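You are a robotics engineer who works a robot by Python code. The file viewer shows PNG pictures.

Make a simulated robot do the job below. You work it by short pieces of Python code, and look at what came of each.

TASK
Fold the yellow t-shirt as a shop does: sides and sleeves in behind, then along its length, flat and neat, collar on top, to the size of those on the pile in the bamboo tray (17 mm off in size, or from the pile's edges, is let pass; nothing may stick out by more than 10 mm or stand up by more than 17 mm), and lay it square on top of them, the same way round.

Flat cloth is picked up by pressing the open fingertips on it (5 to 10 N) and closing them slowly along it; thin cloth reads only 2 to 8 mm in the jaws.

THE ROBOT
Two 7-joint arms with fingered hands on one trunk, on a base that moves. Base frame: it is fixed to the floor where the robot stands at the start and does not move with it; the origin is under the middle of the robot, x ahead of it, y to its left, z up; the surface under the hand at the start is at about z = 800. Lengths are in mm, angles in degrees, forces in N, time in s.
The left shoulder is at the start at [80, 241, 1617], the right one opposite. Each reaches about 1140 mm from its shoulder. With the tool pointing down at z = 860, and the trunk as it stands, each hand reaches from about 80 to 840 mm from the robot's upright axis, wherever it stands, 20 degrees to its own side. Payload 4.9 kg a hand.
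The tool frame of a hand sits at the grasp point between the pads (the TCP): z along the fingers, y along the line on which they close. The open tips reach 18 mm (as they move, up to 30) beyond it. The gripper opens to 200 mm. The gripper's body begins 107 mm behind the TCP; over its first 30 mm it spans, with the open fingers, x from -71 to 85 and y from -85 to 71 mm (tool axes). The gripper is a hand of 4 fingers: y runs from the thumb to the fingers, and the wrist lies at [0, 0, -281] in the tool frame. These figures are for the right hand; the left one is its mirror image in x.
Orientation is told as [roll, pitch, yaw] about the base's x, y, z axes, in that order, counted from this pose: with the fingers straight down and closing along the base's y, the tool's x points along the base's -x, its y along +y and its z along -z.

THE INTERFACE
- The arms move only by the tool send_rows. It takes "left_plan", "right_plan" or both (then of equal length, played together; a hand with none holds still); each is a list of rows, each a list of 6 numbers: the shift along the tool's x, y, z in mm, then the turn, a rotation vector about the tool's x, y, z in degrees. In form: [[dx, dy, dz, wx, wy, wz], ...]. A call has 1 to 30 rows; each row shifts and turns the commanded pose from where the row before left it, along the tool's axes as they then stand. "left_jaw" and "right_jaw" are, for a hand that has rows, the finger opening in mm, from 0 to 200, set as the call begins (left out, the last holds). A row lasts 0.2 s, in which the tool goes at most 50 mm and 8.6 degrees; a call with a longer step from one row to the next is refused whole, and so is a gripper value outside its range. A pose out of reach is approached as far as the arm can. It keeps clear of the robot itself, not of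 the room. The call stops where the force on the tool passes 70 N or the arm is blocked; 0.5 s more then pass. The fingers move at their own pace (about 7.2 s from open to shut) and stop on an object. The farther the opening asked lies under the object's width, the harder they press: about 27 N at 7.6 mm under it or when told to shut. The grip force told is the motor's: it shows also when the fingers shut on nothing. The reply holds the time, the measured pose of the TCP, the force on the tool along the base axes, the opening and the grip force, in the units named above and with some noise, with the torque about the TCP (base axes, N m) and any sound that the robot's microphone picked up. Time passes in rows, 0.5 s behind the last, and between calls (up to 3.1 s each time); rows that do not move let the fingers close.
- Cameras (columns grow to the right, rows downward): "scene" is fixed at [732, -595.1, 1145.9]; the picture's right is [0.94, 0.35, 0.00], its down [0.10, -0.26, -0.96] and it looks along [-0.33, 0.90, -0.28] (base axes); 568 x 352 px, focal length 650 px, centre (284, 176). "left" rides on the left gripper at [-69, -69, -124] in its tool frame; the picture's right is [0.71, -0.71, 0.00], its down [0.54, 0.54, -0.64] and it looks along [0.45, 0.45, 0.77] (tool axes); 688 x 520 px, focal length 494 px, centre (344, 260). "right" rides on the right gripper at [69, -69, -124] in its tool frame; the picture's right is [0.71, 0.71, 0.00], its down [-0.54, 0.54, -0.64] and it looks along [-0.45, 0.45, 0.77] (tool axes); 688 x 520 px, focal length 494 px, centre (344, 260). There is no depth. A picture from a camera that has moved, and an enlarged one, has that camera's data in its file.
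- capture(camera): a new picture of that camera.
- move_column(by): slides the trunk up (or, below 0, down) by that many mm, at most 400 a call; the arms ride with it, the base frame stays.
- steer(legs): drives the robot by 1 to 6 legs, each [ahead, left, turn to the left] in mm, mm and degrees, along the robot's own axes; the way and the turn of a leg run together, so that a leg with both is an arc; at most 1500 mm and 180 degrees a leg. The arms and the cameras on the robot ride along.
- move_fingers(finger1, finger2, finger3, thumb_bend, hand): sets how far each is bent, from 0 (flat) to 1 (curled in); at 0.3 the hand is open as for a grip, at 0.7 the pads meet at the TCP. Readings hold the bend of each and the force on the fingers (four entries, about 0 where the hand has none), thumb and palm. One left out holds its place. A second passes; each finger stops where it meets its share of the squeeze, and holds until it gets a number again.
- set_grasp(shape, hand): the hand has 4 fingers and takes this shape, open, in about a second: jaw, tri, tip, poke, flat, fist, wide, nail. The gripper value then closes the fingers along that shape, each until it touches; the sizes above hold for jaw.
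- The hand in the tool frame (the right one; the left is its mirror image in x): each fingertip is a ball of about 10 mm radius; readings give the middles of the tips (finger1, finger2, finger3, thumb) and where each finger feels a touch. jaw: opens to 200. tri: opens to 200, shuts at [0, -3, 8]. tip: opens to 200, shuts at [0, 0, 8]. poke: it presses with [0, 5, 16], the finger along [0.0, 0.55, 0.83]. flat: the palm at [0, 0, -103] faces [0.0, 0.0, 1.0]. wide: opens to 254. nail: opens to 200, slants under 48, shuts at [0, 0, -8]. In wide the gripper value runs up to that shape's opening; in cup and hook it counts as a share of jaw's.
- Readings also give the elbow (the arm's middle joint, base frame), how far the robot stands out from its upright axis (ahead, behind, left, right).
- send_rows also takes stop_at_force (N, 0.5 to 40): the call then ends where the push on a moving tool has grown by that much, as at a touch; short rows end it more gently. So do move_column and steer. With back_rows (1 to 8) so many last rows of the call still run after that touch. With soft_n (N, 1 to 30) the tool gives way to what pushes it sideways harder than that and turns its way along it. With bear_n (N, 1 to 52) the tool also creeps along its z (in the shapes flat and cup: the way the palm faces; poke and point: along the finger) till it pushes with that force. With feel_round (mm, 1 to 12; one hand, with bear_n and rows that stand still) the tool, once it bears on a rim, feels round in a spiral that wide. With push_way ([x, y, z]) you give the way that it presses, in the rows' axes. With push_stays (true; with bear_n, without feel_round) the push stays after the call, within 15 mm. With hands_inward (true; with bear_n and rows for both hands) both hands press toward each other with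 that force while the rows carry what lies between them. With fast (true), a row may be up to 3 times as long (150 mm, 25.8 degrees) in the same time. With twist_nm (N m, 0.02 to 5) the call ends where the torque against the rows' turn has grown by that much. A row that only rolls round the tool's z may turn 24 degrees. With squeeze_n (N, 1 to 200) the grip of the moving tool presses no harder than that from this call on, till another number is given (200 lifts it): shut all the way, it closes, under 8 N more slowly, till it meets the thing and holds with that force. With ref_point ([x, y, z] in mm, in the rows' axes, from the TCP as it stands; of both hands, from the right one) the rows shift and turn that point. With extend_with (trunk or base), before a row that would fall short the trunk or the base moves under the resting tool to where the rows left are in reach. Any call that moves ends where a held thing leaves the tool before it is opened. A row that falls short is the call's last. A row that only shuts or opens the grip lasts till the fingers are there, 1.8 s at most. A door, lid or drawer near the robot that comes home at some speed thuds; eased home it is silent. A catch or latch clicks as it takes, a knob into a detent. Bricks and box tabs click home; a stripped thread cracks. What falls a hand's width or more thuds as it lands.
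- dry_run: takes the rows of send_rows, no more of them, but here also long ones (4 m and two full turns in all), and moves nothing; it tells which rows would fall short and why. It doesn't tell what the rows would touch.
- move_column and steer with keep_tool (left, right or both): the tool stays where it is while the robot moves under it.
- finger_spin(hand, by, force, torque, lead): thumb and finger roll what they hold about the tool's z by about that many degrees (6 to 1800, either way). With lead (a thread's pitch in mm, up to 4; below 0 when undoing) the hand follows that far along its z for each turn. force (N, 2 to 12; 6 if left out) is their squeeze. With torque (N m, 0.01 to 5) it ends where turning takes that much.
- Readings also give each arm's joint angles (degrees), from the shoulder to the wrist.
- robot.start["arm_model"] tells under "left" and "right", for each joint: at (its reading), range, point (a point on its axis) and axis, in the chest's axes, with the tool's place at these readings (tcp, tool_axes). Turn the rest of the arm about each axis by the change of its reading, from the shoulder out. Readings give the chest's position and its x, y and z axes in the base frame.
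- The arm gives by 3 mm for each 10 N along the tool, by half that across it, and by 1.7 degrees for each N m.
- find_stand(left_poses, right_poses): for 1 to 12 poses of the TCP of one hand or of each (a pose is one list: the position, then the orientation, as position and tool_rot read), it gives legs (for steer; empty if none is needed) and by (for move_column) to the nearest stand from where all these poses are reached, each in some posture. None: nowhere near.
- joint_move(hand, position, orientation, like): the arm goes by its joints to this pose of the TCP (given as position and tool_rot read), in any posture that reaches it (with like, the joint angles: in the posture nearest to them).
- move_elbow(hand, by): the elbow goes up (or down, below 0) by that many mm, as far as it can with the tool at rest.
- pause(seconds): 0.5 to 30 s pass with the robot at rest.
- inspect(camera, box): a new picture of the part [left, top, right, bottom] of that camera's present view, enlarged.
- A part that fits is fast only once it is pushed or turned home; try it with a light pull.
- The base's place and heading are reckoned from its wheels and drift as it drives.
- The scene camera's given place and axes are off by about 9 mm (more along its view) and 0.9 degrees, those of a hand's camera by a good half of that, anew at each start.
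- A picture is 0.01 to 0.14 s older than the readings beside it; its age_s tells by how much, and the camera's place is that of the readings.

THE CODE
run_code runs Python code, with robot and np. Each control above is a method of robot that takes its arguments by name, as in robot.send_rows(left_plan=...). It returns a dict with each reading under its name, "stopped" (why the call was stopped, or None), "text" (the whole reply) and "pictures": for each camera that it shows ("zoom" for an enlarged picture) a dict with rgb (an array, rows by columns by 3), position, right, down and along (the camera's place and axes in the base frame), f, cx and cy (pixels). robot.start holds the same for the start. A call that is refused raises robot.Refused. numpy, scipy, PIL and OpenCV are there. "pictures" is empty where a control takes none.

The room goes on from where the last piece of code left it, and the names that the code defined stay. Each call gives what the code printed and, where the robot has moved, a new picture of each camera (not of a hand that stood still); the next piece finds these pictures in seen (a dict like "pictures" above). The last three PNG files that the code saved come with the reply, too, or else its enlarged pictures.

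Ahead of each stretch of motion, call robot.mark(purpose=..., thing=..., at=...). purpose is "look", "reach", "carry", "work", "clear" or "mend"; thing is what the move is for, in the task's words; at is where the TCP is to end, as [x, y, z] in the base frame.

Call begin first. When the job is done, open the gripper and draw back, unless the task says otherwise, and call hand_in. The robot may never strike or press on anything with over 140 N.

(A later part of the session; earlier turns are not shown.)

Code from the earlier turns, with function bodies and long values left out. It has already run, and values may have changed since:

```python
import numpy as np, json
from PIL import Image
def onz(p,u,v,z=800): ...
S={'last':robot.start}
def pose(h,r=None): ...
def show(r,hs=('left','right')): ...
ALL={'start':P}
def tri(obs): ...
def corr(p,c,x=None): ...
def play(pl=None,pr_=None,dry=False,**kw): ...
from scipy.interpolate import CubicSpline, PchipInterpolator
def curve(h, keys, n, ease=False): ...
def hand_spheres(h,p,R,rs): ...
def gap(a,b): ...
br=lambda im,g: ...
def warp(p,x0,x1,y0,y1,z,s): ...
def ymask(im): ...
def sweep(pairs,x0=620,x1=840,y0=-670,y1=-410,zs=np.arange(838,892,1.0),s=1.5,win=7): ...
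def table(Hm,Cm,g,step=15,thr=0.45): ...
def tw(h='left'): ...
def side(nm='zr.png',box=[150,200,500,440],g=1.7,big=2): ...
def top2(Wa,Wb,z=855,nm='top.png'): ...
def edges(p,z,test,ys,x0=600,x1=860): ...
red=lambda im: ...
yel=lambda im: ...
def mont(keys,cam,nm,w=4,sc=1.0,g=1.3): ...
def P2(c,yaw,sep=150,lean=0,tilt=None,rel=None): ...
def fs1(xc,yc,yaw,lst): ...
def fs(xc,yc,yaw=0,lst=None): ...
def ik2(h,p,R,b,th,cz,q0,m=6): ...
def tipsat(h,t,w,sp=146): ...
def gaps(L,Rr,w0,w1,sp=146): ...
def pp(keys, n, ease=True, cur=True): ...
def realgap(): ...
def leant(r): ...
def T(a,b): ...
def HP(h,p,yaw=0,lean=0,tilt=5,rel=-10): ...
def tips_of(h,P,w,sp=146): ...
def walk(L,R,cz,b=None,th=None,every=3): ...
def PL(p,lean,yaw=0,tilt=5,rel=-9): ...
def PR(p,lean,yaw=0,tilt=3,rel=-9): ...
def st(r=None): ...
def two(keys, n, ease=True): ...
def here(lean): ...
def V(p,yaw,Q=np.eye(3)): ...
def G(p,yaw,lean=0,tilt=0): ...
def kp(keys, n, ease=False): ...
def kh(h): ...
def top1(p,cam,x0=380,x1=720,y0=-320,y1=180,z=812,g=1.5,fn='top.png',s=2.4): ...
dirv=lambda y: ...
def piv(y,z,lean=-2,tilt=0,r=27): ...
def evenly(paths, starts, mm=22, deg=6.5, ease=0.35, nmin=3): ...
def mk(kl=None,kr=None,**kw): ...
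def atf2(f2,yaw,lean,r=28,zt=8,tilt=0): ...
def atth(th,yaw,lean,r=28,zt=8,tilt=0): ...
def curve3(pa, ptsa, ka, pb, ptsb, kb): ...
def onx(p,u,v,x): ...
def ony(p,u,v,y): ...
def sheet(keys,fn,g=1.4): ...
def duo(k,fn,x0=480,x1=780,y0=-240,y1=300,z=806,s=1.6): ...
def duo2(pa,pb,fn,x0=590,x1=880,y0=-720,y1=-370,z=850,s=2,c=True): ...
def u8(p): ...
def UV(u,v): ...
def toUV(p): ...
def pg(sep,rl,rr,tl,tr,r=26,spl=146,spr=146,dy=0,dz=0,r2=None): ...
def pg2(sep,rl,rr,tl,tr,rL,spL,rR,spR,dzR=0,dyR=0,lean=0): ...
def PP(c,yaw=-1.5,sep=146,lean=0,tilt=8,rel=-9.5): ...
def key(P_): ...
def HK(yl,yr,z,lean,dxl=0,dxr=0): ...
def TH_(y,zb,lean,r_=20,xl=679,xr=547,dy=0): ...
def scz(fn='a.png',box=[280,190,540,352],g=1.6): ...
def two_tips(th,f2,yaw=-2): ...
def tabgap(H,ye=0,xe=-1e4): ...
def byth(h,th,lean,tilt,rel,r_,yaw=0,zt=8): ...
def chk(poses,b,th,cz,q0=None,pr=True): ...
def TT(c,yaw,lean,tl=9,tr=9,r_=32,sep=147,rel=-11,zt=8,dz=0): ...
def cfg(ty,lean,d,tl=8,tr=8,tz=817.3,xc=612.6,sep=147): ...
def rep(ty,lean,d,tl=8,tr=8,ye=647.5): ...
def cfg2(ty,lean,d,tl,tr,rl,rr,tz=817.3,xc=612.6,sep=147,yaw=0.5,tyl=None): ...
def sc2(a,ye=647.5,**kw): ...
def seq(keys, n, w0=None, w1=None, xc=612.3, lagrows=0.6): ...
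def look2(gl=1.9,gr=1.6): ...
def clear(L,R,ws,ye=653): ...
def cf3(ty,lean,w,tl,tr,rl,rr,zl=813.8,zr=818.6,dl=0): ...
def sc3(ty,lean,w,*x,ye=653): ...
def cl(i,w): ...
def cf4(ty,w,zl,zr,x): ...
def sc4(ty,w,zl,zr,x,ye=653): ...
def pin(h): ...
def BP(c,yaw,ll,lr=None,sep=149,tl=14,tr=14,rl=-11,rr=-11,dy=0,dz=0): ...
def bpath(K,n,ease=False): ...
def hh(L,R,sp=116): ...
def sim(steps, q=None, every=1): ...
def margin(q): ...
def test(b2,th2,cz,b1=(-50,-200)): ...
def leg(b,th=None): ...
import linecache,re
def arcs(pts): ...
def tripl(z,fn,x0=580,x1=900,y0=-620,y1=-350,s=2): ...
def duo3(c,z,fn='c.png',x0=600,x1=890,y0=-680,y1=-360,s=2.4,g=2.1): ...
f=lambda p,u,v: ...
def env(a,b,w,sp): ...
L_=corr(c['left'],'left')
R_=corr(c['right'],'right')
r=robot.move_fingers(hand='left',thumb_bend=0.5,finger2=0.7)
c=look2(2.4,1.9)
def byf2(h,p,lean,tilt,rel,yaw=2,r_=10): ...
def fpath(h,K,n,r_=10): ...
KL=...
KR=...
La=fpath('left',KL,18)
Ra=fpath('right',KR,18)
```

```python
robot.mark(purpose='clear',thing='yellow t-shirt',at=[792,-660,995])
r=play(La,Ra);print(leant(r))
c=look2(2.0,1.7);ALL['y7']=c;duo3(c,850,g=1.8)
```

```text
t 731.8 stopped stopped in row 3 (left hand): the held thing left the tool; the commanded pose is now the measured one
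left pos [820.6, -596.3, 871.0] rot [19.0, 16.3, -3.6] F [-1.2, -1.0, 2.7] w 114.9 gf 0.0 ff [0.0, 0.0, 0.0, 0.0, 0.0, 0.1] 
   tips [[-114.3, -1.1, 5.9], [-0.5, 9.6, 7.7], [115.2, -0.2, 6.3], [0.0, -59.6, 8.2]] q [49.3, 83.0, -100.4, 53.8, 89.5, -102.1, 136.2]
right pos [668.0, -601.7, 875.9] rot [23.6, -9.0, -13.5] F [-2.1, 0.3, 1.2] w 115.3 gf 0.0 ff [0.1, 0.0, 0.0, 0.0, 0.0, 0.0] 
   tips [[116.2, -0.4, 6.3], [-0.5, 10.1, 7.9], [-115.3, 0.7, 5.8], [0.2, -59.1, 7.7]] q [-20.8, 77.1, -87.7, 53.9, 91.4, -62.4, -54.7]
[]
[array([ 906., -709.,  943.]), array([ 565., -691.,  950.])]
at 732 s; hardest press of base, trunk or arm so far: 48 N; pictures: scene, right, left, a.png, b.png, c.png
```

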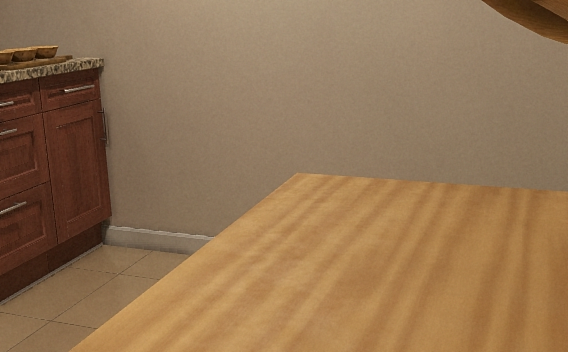

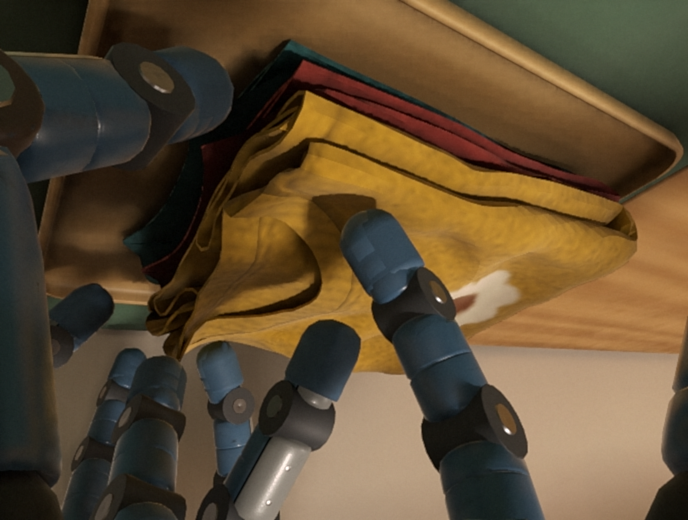

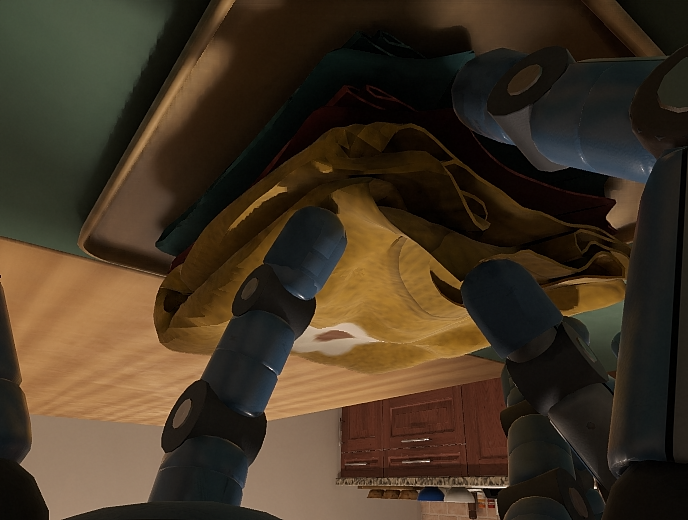

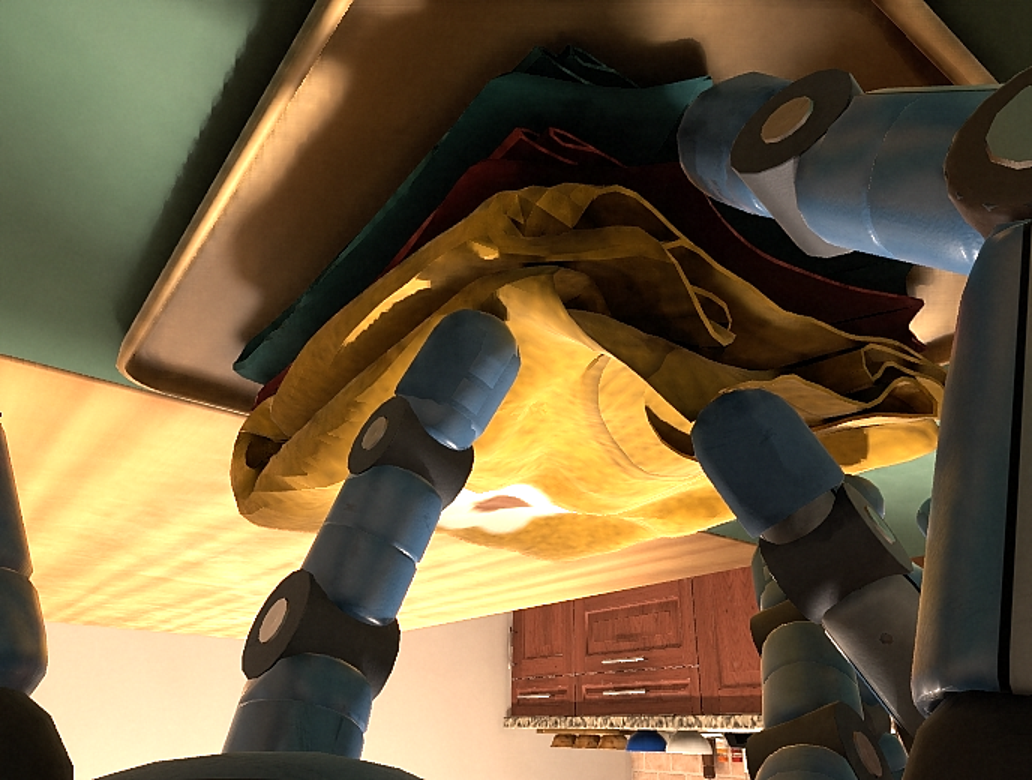

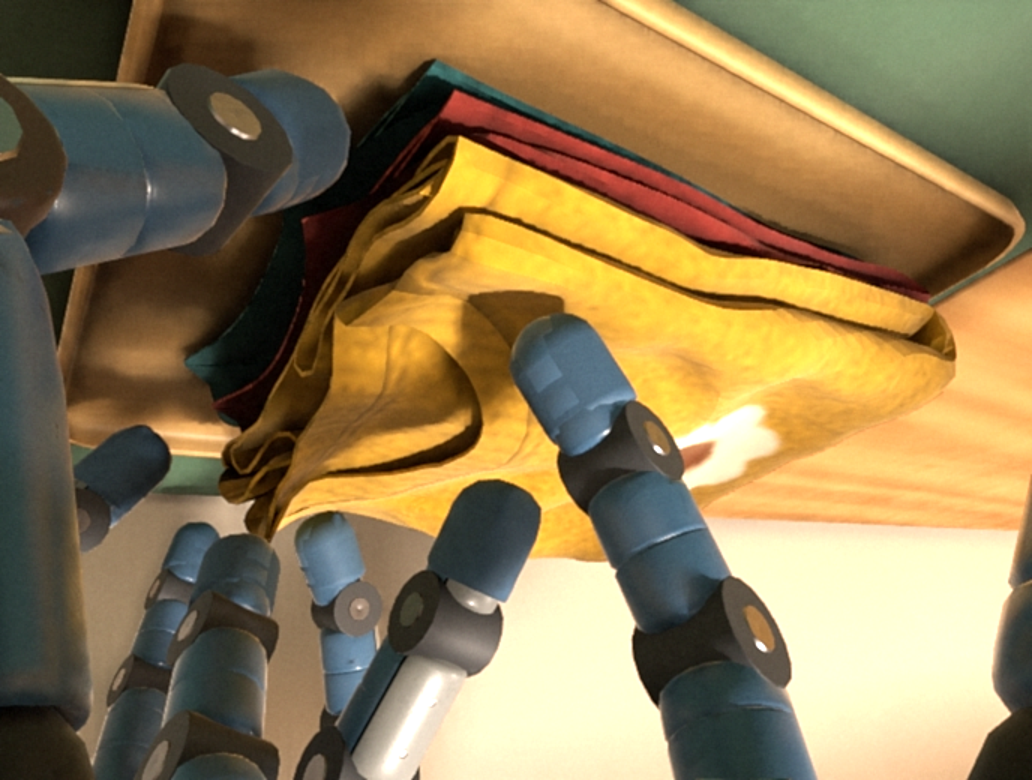

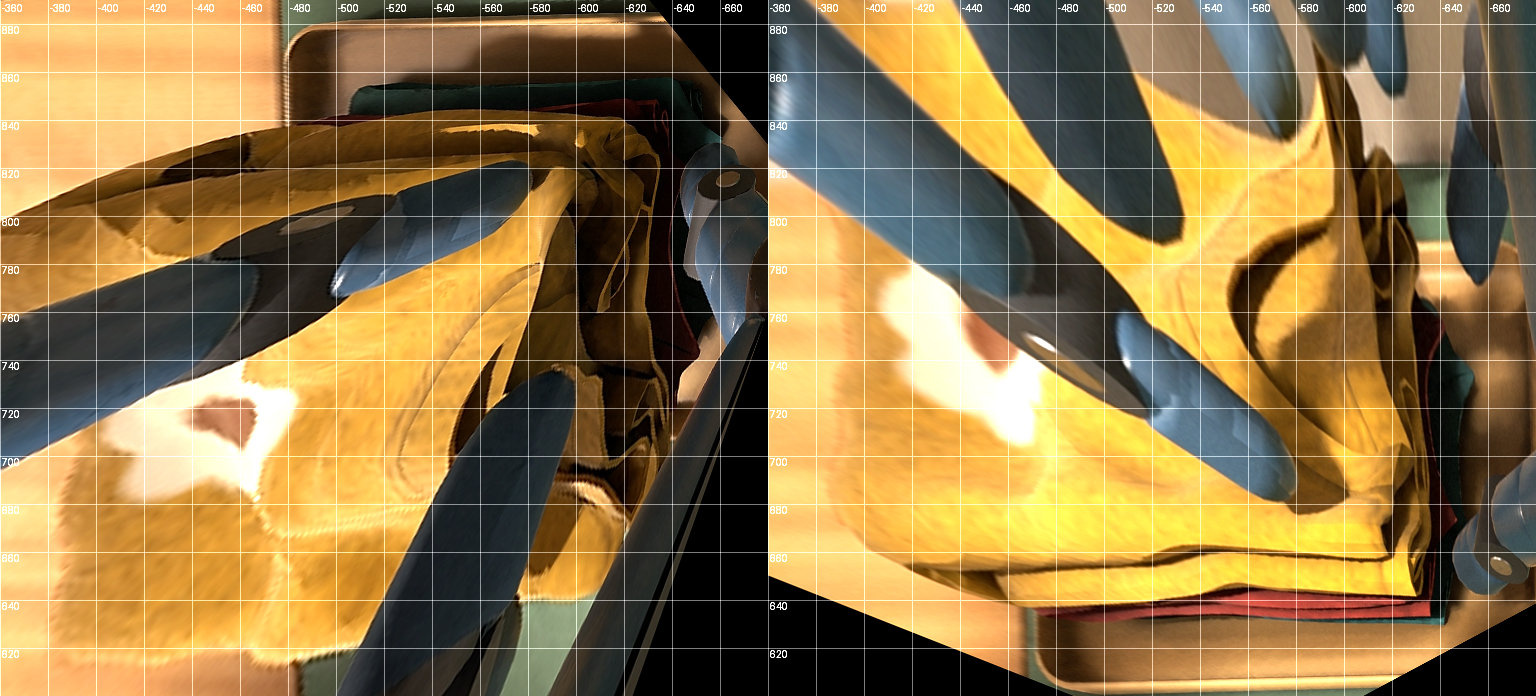

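```python
print(tw('left')[1],tw('right')[1])
r=play(La[4:],Ra[4:]);print(leant(r))
c=look2(2.0,1.7);ALL['y8']=c;duo3(c,850,g=1.8)
```

```text
[ 820.6 -584.7  866.9] [ 671.9 -589.9  872.8]
t 735.8 stopped None
left pos [793.7, -656.4, 995.7] rot [-14.5, 1.3, -9.7] F [-1.4, -1.8, -1.8] w 114.9 gf 0.1 ff [0.0, 0.1, 0.0, 0.1, 0.1, 0.1] 
   tips [[-114.3, -1.1, 5.9], [-0.5, 9.6, 7.7], [115.2, -0.2, 6.3], [0.0, -59.6, 8.2]] q [70.1, 83.8, -84.2, 87.3, 92.7, -84.2, 144.3]
right pos [587.1, -660.8, 994.9] rot [-13.0, -6.2, -7.8] F [-1.1, 2.0, 0.4] w 115.3 gf 0.0 ff [0.0, 0.1, 0.0, 0.0, 0.1, 0.1] 
   tips [[116.2, -0.4, 6.3], [-0.5, 10.1, 7.9], [-115.3, 0.7, 5.8], [0.2, -59.1, 7.7]] q [-23.2, 94.8, -99.4, 67.7, 84.9, -89.3, -38.0]
[]
[array([ 858., -705., 1132.]), array([ 502., -687., 1122.])]
at 736 s; hardest press of base, trunk or arm so far: 48 N; pictures: scene, right, left, a.png, b.png, c.png
```

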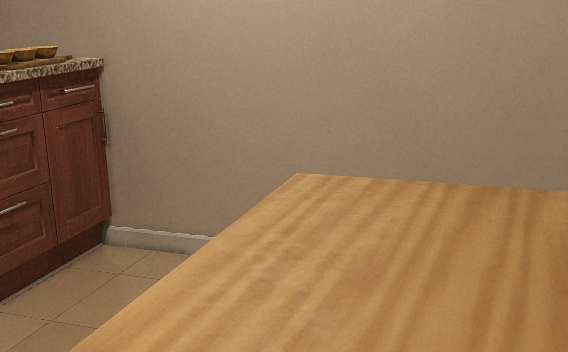

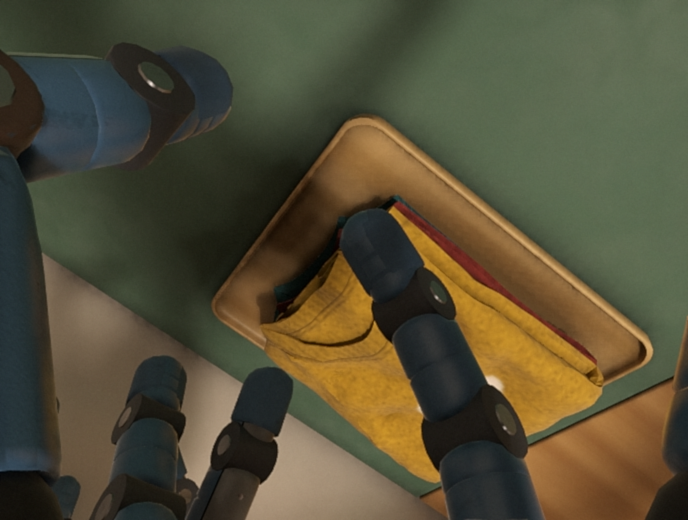

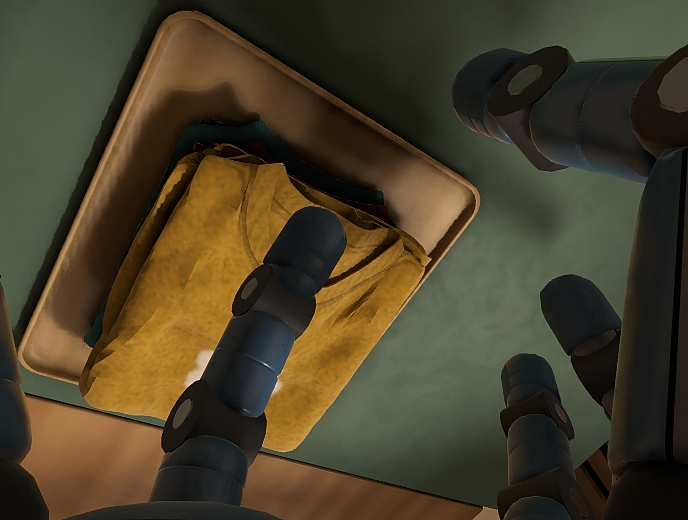

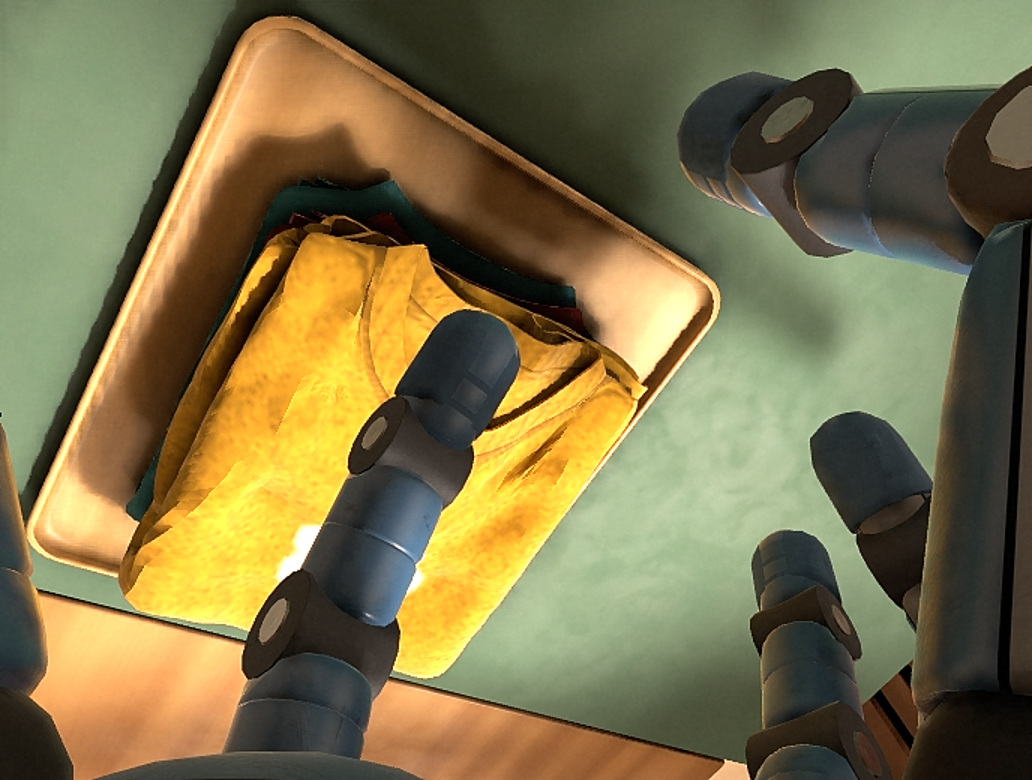

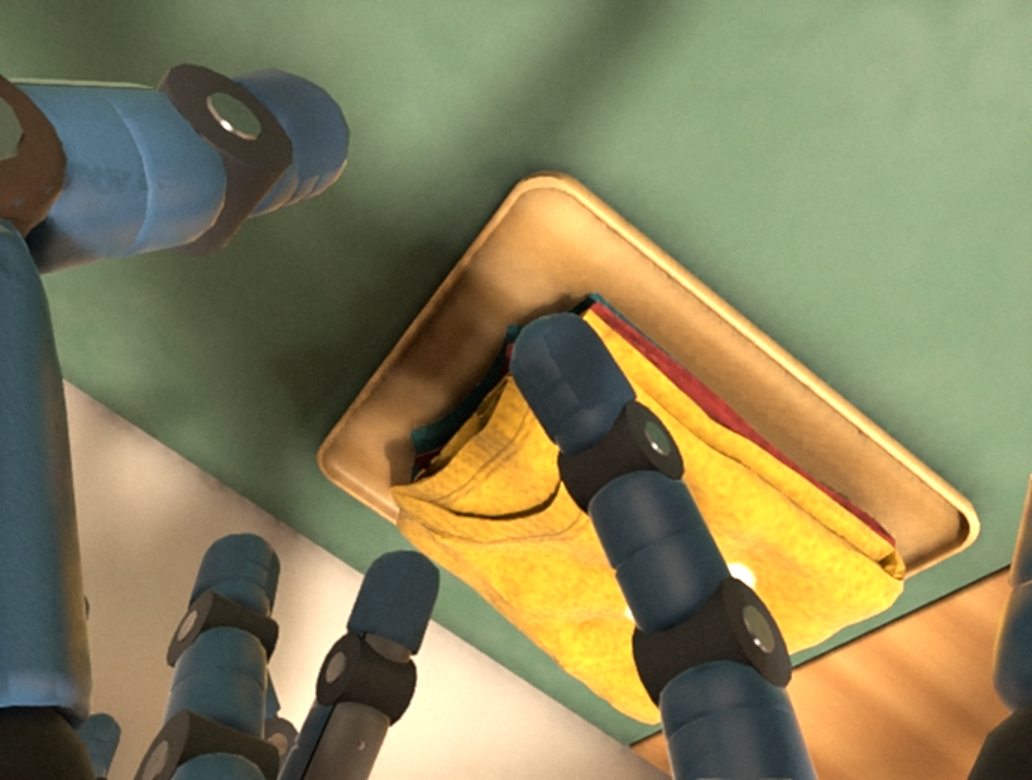

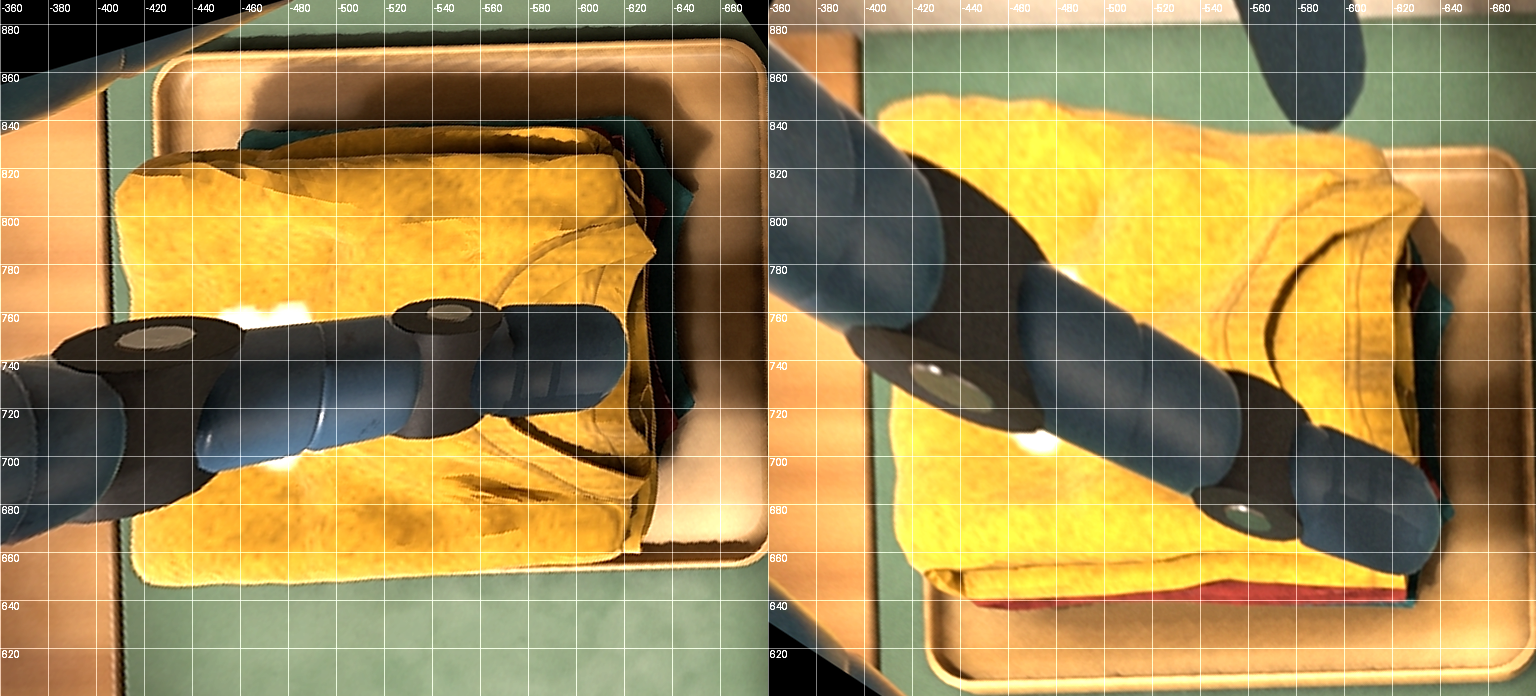

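```python
L_=corr(c['left'],'left');R_=corr(c['right'],'right')
zl=corr(robot.inspect(camera='left',box=[60,120,460,470])['pictures']['zoom'],'left');zr=corr(robot.inspect(camera='right',box=[240,180,630,490])['pictures']['zoom'],'right')
ALL['y8z']={'left':zl,'right':zr}
res=sweep([(zl,zr)],x0=640,x1=850,y0=-650,y1=-400,zs=np.arange(835,890,1.0));table(*res)
print('far tip',tri([f(L_,426,246),f(R_,392,487)]))
br(Image.fromarray(zl['rgb']),2.0).resize((1200,1050),Image.BICUBIC).save('a.png');br(Image.fromarray(zr['rgb']),1.6).resize((1170,930),Image.BICUBIC).save('b.png')
```

```text
     -415 -430 -445 -460 -475 -490 -505 -520 -535 -550 -565 -580 -595 -610 -625 -640
 840    .    .    .    .    .    .    .    .    .    .    .    .    .    .    .    .
 825    .    .    .    .    .    .    .    .    .    .    .    .    .    .    .    .
 810    .    .  874    .    .  874  874  872    .    .    .  862    .    .    .    .
 795    .    .    .    .    .  872    .    .  871    .    .  866  866  864  852    .
 780    .    .    .    .    .    .    .    .    .  843    .  843  865    .  864    .
 765    .    .    .    .    .    .    .    .    .    .    .    .    .    .    .    .
 750    .    .    .    .    .    .    .    .    .    .    .    .    .    .    .    .
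 735    .    .    .    .    .    .    .    .    .    .    .    .    .    .    .    .
 720    .    .    .    .    .    .    .    .    .    .    .    .    .  852    .    .
 705    .    .    .    .    .    .    .    .    .    .    .    .    .    .    .    .
 690    .    .    .    .  858    .    .    .    .    .    .    .    .    .  889    .
 675    .    .    .    .  864    .    .  867  864    .    .    .    .    .    .    .
 660    .    .  860    .    .  837    .    .    .    .    .    .  839    .    .    .
 645    .    .    .    .    .    .    .    .    .    .    .    .    .    .    .    .
far tip (array([ 788.2, -636.2,  863.9]), [0.6, 0.6])
at 736 s; hardest press of base, trunk or arm so far: 48 N; pictures: a.png, b.png
```

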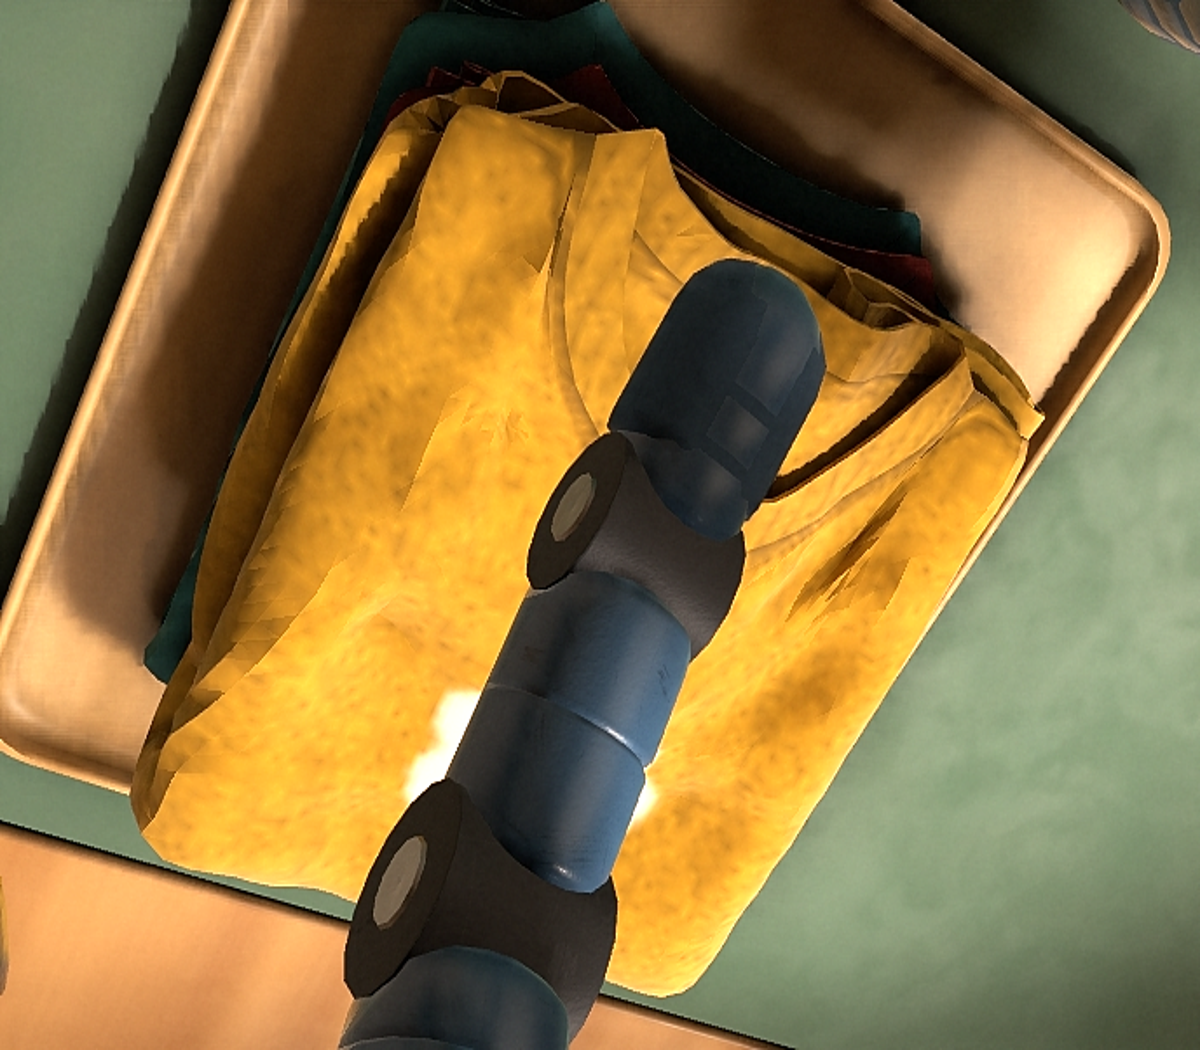

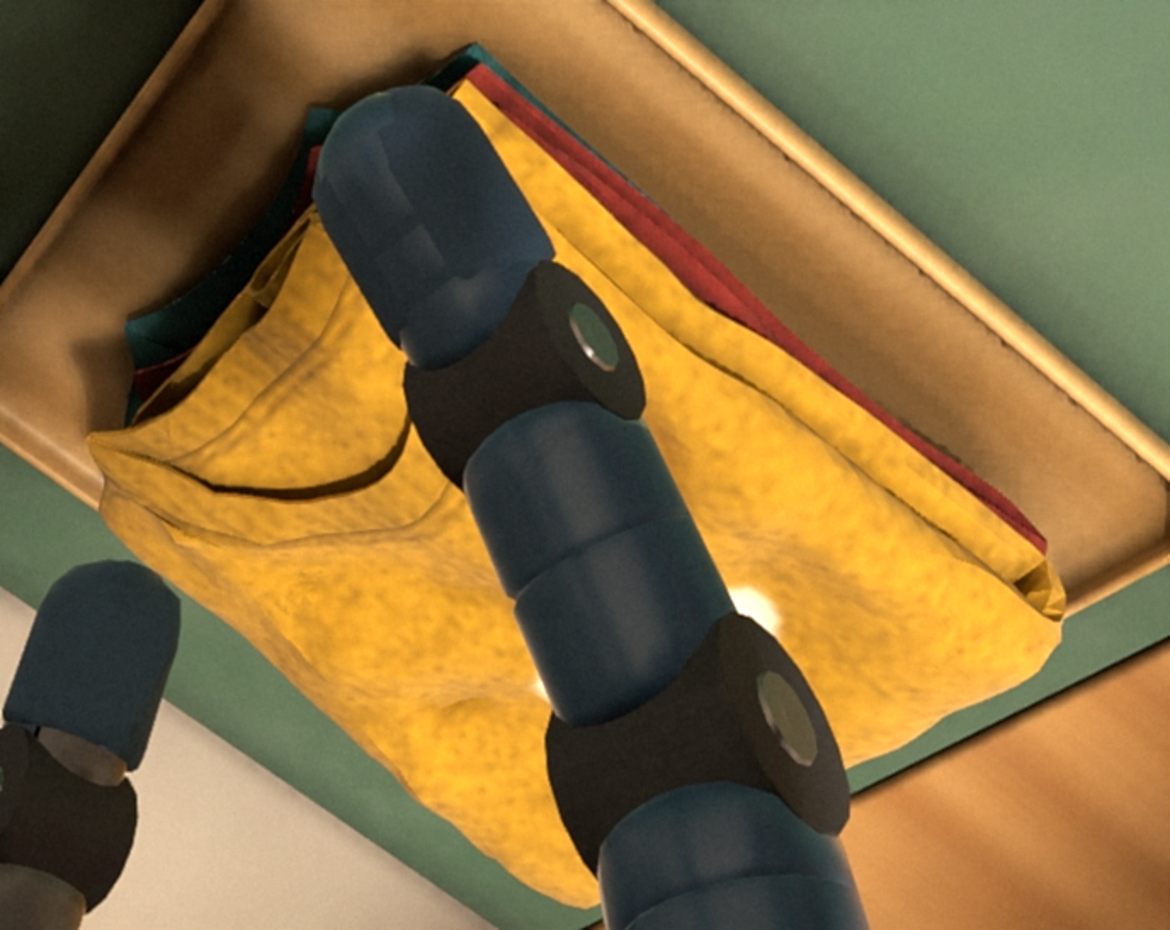

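```python
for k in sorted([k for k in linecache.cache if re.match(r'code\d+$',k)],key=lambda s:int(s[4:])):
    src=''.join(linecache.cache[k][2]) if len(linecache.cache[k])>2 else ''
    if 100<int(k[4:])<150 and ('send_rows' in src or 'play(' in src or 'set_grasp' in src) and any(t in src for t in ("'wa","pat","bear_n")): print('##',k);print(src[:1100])
for a,b in (('wa','wb'),('wa2','wb2'),('wa3','wb3')):
    print(a);res=sweep([(corr(ALL[a],'left'),corr(ALL[b],'left'))]);table(*res,step=20)
```

```text
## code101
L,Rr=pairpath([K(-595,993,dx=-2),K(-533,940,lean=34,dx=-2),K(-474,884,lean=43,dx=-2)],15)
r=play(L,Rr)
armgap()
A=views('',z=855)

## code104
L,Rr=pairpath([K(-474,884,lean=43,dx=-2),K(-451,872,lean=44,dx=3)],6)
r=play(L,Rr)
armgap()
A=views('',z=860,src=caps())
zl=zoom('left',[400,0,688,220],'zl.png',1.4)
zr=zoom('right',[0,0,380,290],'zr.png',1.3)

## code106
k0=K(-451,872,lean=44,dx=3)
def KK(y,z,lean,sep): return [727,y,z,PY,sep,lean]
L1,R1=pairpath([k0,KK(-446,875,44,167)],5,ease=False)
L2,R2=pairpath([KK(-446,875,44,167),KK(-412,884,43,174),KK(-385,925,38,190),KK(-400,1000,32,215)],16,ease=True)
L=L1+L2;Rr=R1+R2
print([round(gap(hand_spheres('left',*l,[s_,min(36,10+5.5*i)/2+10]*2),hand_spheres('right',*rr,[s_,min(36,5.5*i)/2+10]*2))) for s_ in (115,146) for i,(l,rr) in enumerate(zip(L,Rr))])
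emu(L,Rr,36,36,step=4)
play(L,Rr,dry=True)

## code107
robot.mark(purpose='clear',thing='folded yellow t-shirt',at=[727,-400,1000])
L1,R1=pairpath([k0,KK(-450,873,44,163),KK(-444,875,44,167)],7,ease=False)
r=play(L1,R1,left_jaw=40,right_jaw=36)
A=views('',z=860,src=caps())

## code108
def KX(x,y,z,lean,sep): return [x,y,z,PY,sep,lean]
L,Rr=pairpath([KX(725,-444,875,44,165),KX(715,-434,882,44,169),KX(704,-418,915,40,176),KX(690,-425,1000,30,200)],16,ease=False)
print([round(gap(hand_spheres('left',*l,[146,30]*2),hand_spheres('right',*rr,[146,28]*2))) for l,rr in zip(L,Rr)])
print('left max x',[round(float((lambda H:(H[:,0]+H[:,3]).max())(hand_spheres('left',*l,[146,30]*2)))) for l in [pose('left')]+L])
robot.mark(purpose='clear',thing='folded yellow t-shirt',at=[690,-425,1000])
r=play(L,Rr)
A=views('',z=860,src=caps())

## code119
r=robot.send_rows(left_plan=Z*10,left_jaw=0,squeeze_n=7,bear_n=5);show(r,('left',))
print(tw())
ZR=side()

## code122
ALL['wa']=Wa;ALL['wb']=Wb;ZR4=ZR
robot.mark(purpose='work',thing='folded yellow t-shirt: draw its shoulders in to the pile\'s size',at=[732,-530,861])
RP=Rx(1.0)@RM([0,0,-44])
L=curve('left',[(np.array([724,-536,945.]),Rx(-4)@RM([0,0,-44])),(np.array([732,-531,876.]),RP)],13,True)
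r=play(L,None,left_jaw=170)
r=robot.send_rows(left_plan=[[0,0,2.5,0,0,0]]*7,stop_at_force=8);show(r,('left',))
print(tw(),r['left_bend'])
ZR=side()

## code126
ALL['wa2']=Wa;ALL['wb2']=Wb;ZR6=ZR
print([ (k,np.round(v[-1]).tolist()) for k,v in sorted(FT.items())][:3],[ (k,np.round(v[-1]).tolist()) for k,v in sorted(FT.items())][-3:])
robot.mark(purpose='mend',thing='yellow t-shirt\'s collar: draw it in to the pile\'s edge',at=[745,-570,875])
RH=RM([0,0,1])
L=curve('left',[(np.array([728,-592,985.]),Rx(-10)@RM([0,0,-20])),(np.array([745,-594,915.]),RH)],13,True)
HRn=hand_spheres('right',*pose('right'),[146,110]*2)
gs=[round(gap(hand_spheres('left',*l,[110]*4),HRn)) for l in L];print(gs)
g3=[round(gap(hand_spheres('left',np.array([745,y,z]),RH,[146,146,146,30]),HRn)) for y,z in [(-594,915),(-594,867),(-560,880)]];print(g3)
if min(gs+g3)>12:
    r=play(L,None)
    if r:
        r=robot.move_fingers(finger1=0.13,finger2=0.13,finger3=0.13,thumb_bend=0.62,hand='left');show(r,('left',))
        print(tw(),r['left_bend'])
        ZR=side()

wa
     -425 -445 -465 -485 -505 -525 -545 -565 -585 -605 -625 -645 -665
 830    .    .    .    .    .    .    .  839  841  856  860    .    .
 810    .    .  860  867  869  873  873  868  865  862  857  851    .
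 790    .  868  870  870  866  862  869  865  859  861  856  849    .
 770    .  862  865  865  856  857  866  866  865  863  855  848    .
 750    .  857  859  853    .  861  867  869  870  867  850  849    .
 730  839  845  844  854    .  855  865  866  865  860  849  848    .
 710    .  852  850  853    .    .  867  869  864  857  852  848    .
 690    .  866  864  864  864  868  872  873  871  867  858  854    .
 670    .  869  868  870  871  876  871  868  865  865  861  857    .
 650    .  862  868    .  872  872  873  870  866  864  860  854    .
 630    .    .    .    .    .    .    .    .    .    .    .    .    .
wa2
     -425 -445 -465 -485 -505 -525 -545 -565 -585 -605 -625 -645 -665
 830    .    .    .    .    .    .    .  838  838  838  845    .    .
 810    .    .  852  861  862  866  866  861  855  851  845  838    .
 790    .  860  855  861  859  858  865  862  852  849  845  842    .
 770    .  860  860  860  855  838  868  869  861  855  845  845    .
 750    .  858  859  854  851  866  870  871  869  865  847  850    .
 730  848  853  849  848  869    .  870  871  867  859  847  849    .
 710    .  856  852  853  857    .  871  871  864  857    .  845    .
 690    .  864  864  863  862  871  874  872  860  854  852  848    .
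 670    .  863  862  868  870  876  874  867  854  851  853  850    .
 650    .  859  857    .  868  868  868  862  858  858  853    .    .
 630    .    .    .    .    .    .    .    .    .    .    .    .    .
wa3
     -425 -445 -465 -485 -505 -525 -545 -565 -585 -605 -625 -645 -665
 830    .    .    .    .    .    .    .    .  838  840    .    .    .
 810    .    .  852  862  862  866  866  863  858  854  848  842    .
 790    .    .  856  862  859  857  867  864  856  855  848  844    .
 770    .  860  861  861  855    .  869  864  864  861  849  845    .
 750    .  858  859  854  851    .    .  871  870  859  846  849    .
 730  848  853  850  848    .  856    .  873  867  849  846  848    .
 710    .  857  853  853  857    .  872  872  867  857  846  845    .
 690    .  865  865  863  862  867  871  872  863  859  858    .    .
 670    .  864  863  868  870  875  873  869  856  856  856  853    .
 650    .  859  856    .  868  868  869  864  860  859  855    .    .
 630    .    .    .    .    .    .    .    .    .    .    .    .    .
at 736 s; hardest press of base, trunk or arm so far: 48 N; pictures: none, as the robot has not moved
```

```python
Rb=curve('right',[(np.array([520,-672,1000.]),HP('right',[0,0,0],2,10,6,-11)[1]),(np.array([465,-660,990.]),HP('right',[0,0,0],2,6,12,-11)[1])],12,True)
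HLn=hand_spheres('left',*pose('left'),[115,10,116,59]);print([round(float(gap(HLn,hand_spheres('right',*b,[146,min(110,10+2.8*i+45),146,min(110,59+2.8*i)])))) for i,b in enumerate(Rb)])
play(None,Rb,dry=True);walk(None,Rb,1283,every=4)
```

```text
[18, 21, 25, 30, 34, 38, 44, 50, 55, 61, 66, 70]
every row is in reach
right fingertips at the last pose, as now bent (base frame): [[355.0, -646.0, 957.0], [468.0, -652.0, 981.0], [577.0, -677.0, 1010.0], [458.0, -720.0, 985.0]]
0 r e0 elb[227, -844, 1312] q[-23, 94, -99, 68, 85, -89, -38] 
4 r e0 elb[202, -900, 1320] q[-15, 95, -98, 82, 85, -87, -32] 
8 r e0 elb[174, -947, 1319] q[-8, 95, -97, 96, 82, -83, -24] 
11 r e0 elb[161, -965, 1315] q[-5, 94, -97, 102, 80, -81, -20]
at 736 s; hardest press of base, trunk or arm so far: 48 N; pictures: scene
```

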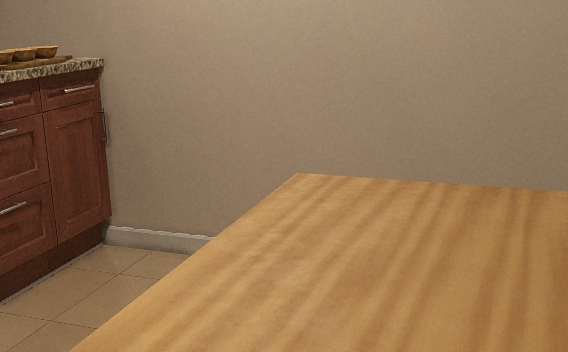

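```python
robot.mark(purpose='clear',thing='yellow t-shirt',at=[465,-660,990])
r=play(None,Rb,right_jaw=180);print(leant(r))
robot.mark(purpose='reach',thing='folded yellow t-shirt: pat it flat',at=[744,-520,880])
r=robot.set_grasp(shape='jaw',hand='left');show(r,('left',));print(tw('left'))
def zfull(h,box): return corr(robot.inspect(camera=h,box=box)['pictures']['zoom'],h)
c=look2(2.0,1.7);ALL['y9']=c;duo3(c,860,g=1.8);WA=zfull('left',[40,90,500,470])
```

```text
t 739.2 stopped None
left pos [793.6, -656.8, 995.6] rot [-14.5, 1.3, -9.8] F [-1.5, -1.8, -0.7] w 114.9 gf 0.1 ff [0.1, 0.0, 0.0, 0.0, 0.1, 0.0] 
   tips [[-114.3, -1.1, 5.9], [-0.5, 9.6, 7.7], [115.2, -0.2, 6.3], [0.0, -59.6, 8.2]] q [70.1, 83.7, -84.2, 87.2, 92.7, -84.3, 144.2]
right pos [465.1, -661.7, 989.3] rot [-3.8, -13.1, -7.8] F [1.1, 2.2, -0.6] w 179.3 gf 0.2 ff [0.0, 0.1, 0.1, 0.1, 0.0, 0.0] 
   tips [[145.9, 0.1, -12.8], [-0.4, 100.0, 8.4], [-146.4, 0.2, -13.1], [0.4, -99.9, 8.2]] q [-4.5, 95.0, -96.5, 103.9, 79.3, -81.4, -19.3]
[]
t 740.1 stopped None
left pos [793.7, -656.7, 995.6] rot [-14.5, 1.3, -9.8] F [-1.5, -1.8, -0.7] w 191.1 gf 0.1 ff [0.1, 0.1, 0.0, 0.0, 0.1, 0.0] 
   tips [[-110.1, -0.7, 7.8], [-0.1, 101.8, 11.2], [109.6, 0.0, 8.5], [-0.3, -107.5, 9.0]] q [70.1, 83.7, -84.2, 87.2, 92.7, -84.3, 144.2]
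[[ 901.6 -678.   985.7]
 [ 809.3 -562.2  959.3]
 [ 685.2 -640.1  989.9]
 [ 776.3 -761.6 1013.8]]
[array([ 858., -705., 1131.]), array([ 364., -708., 1098.])]
at 740 s; hardest press of base, trunk or arm so far: 48 N; pictures: scene, right, left, a.png, b.png, c.png
```

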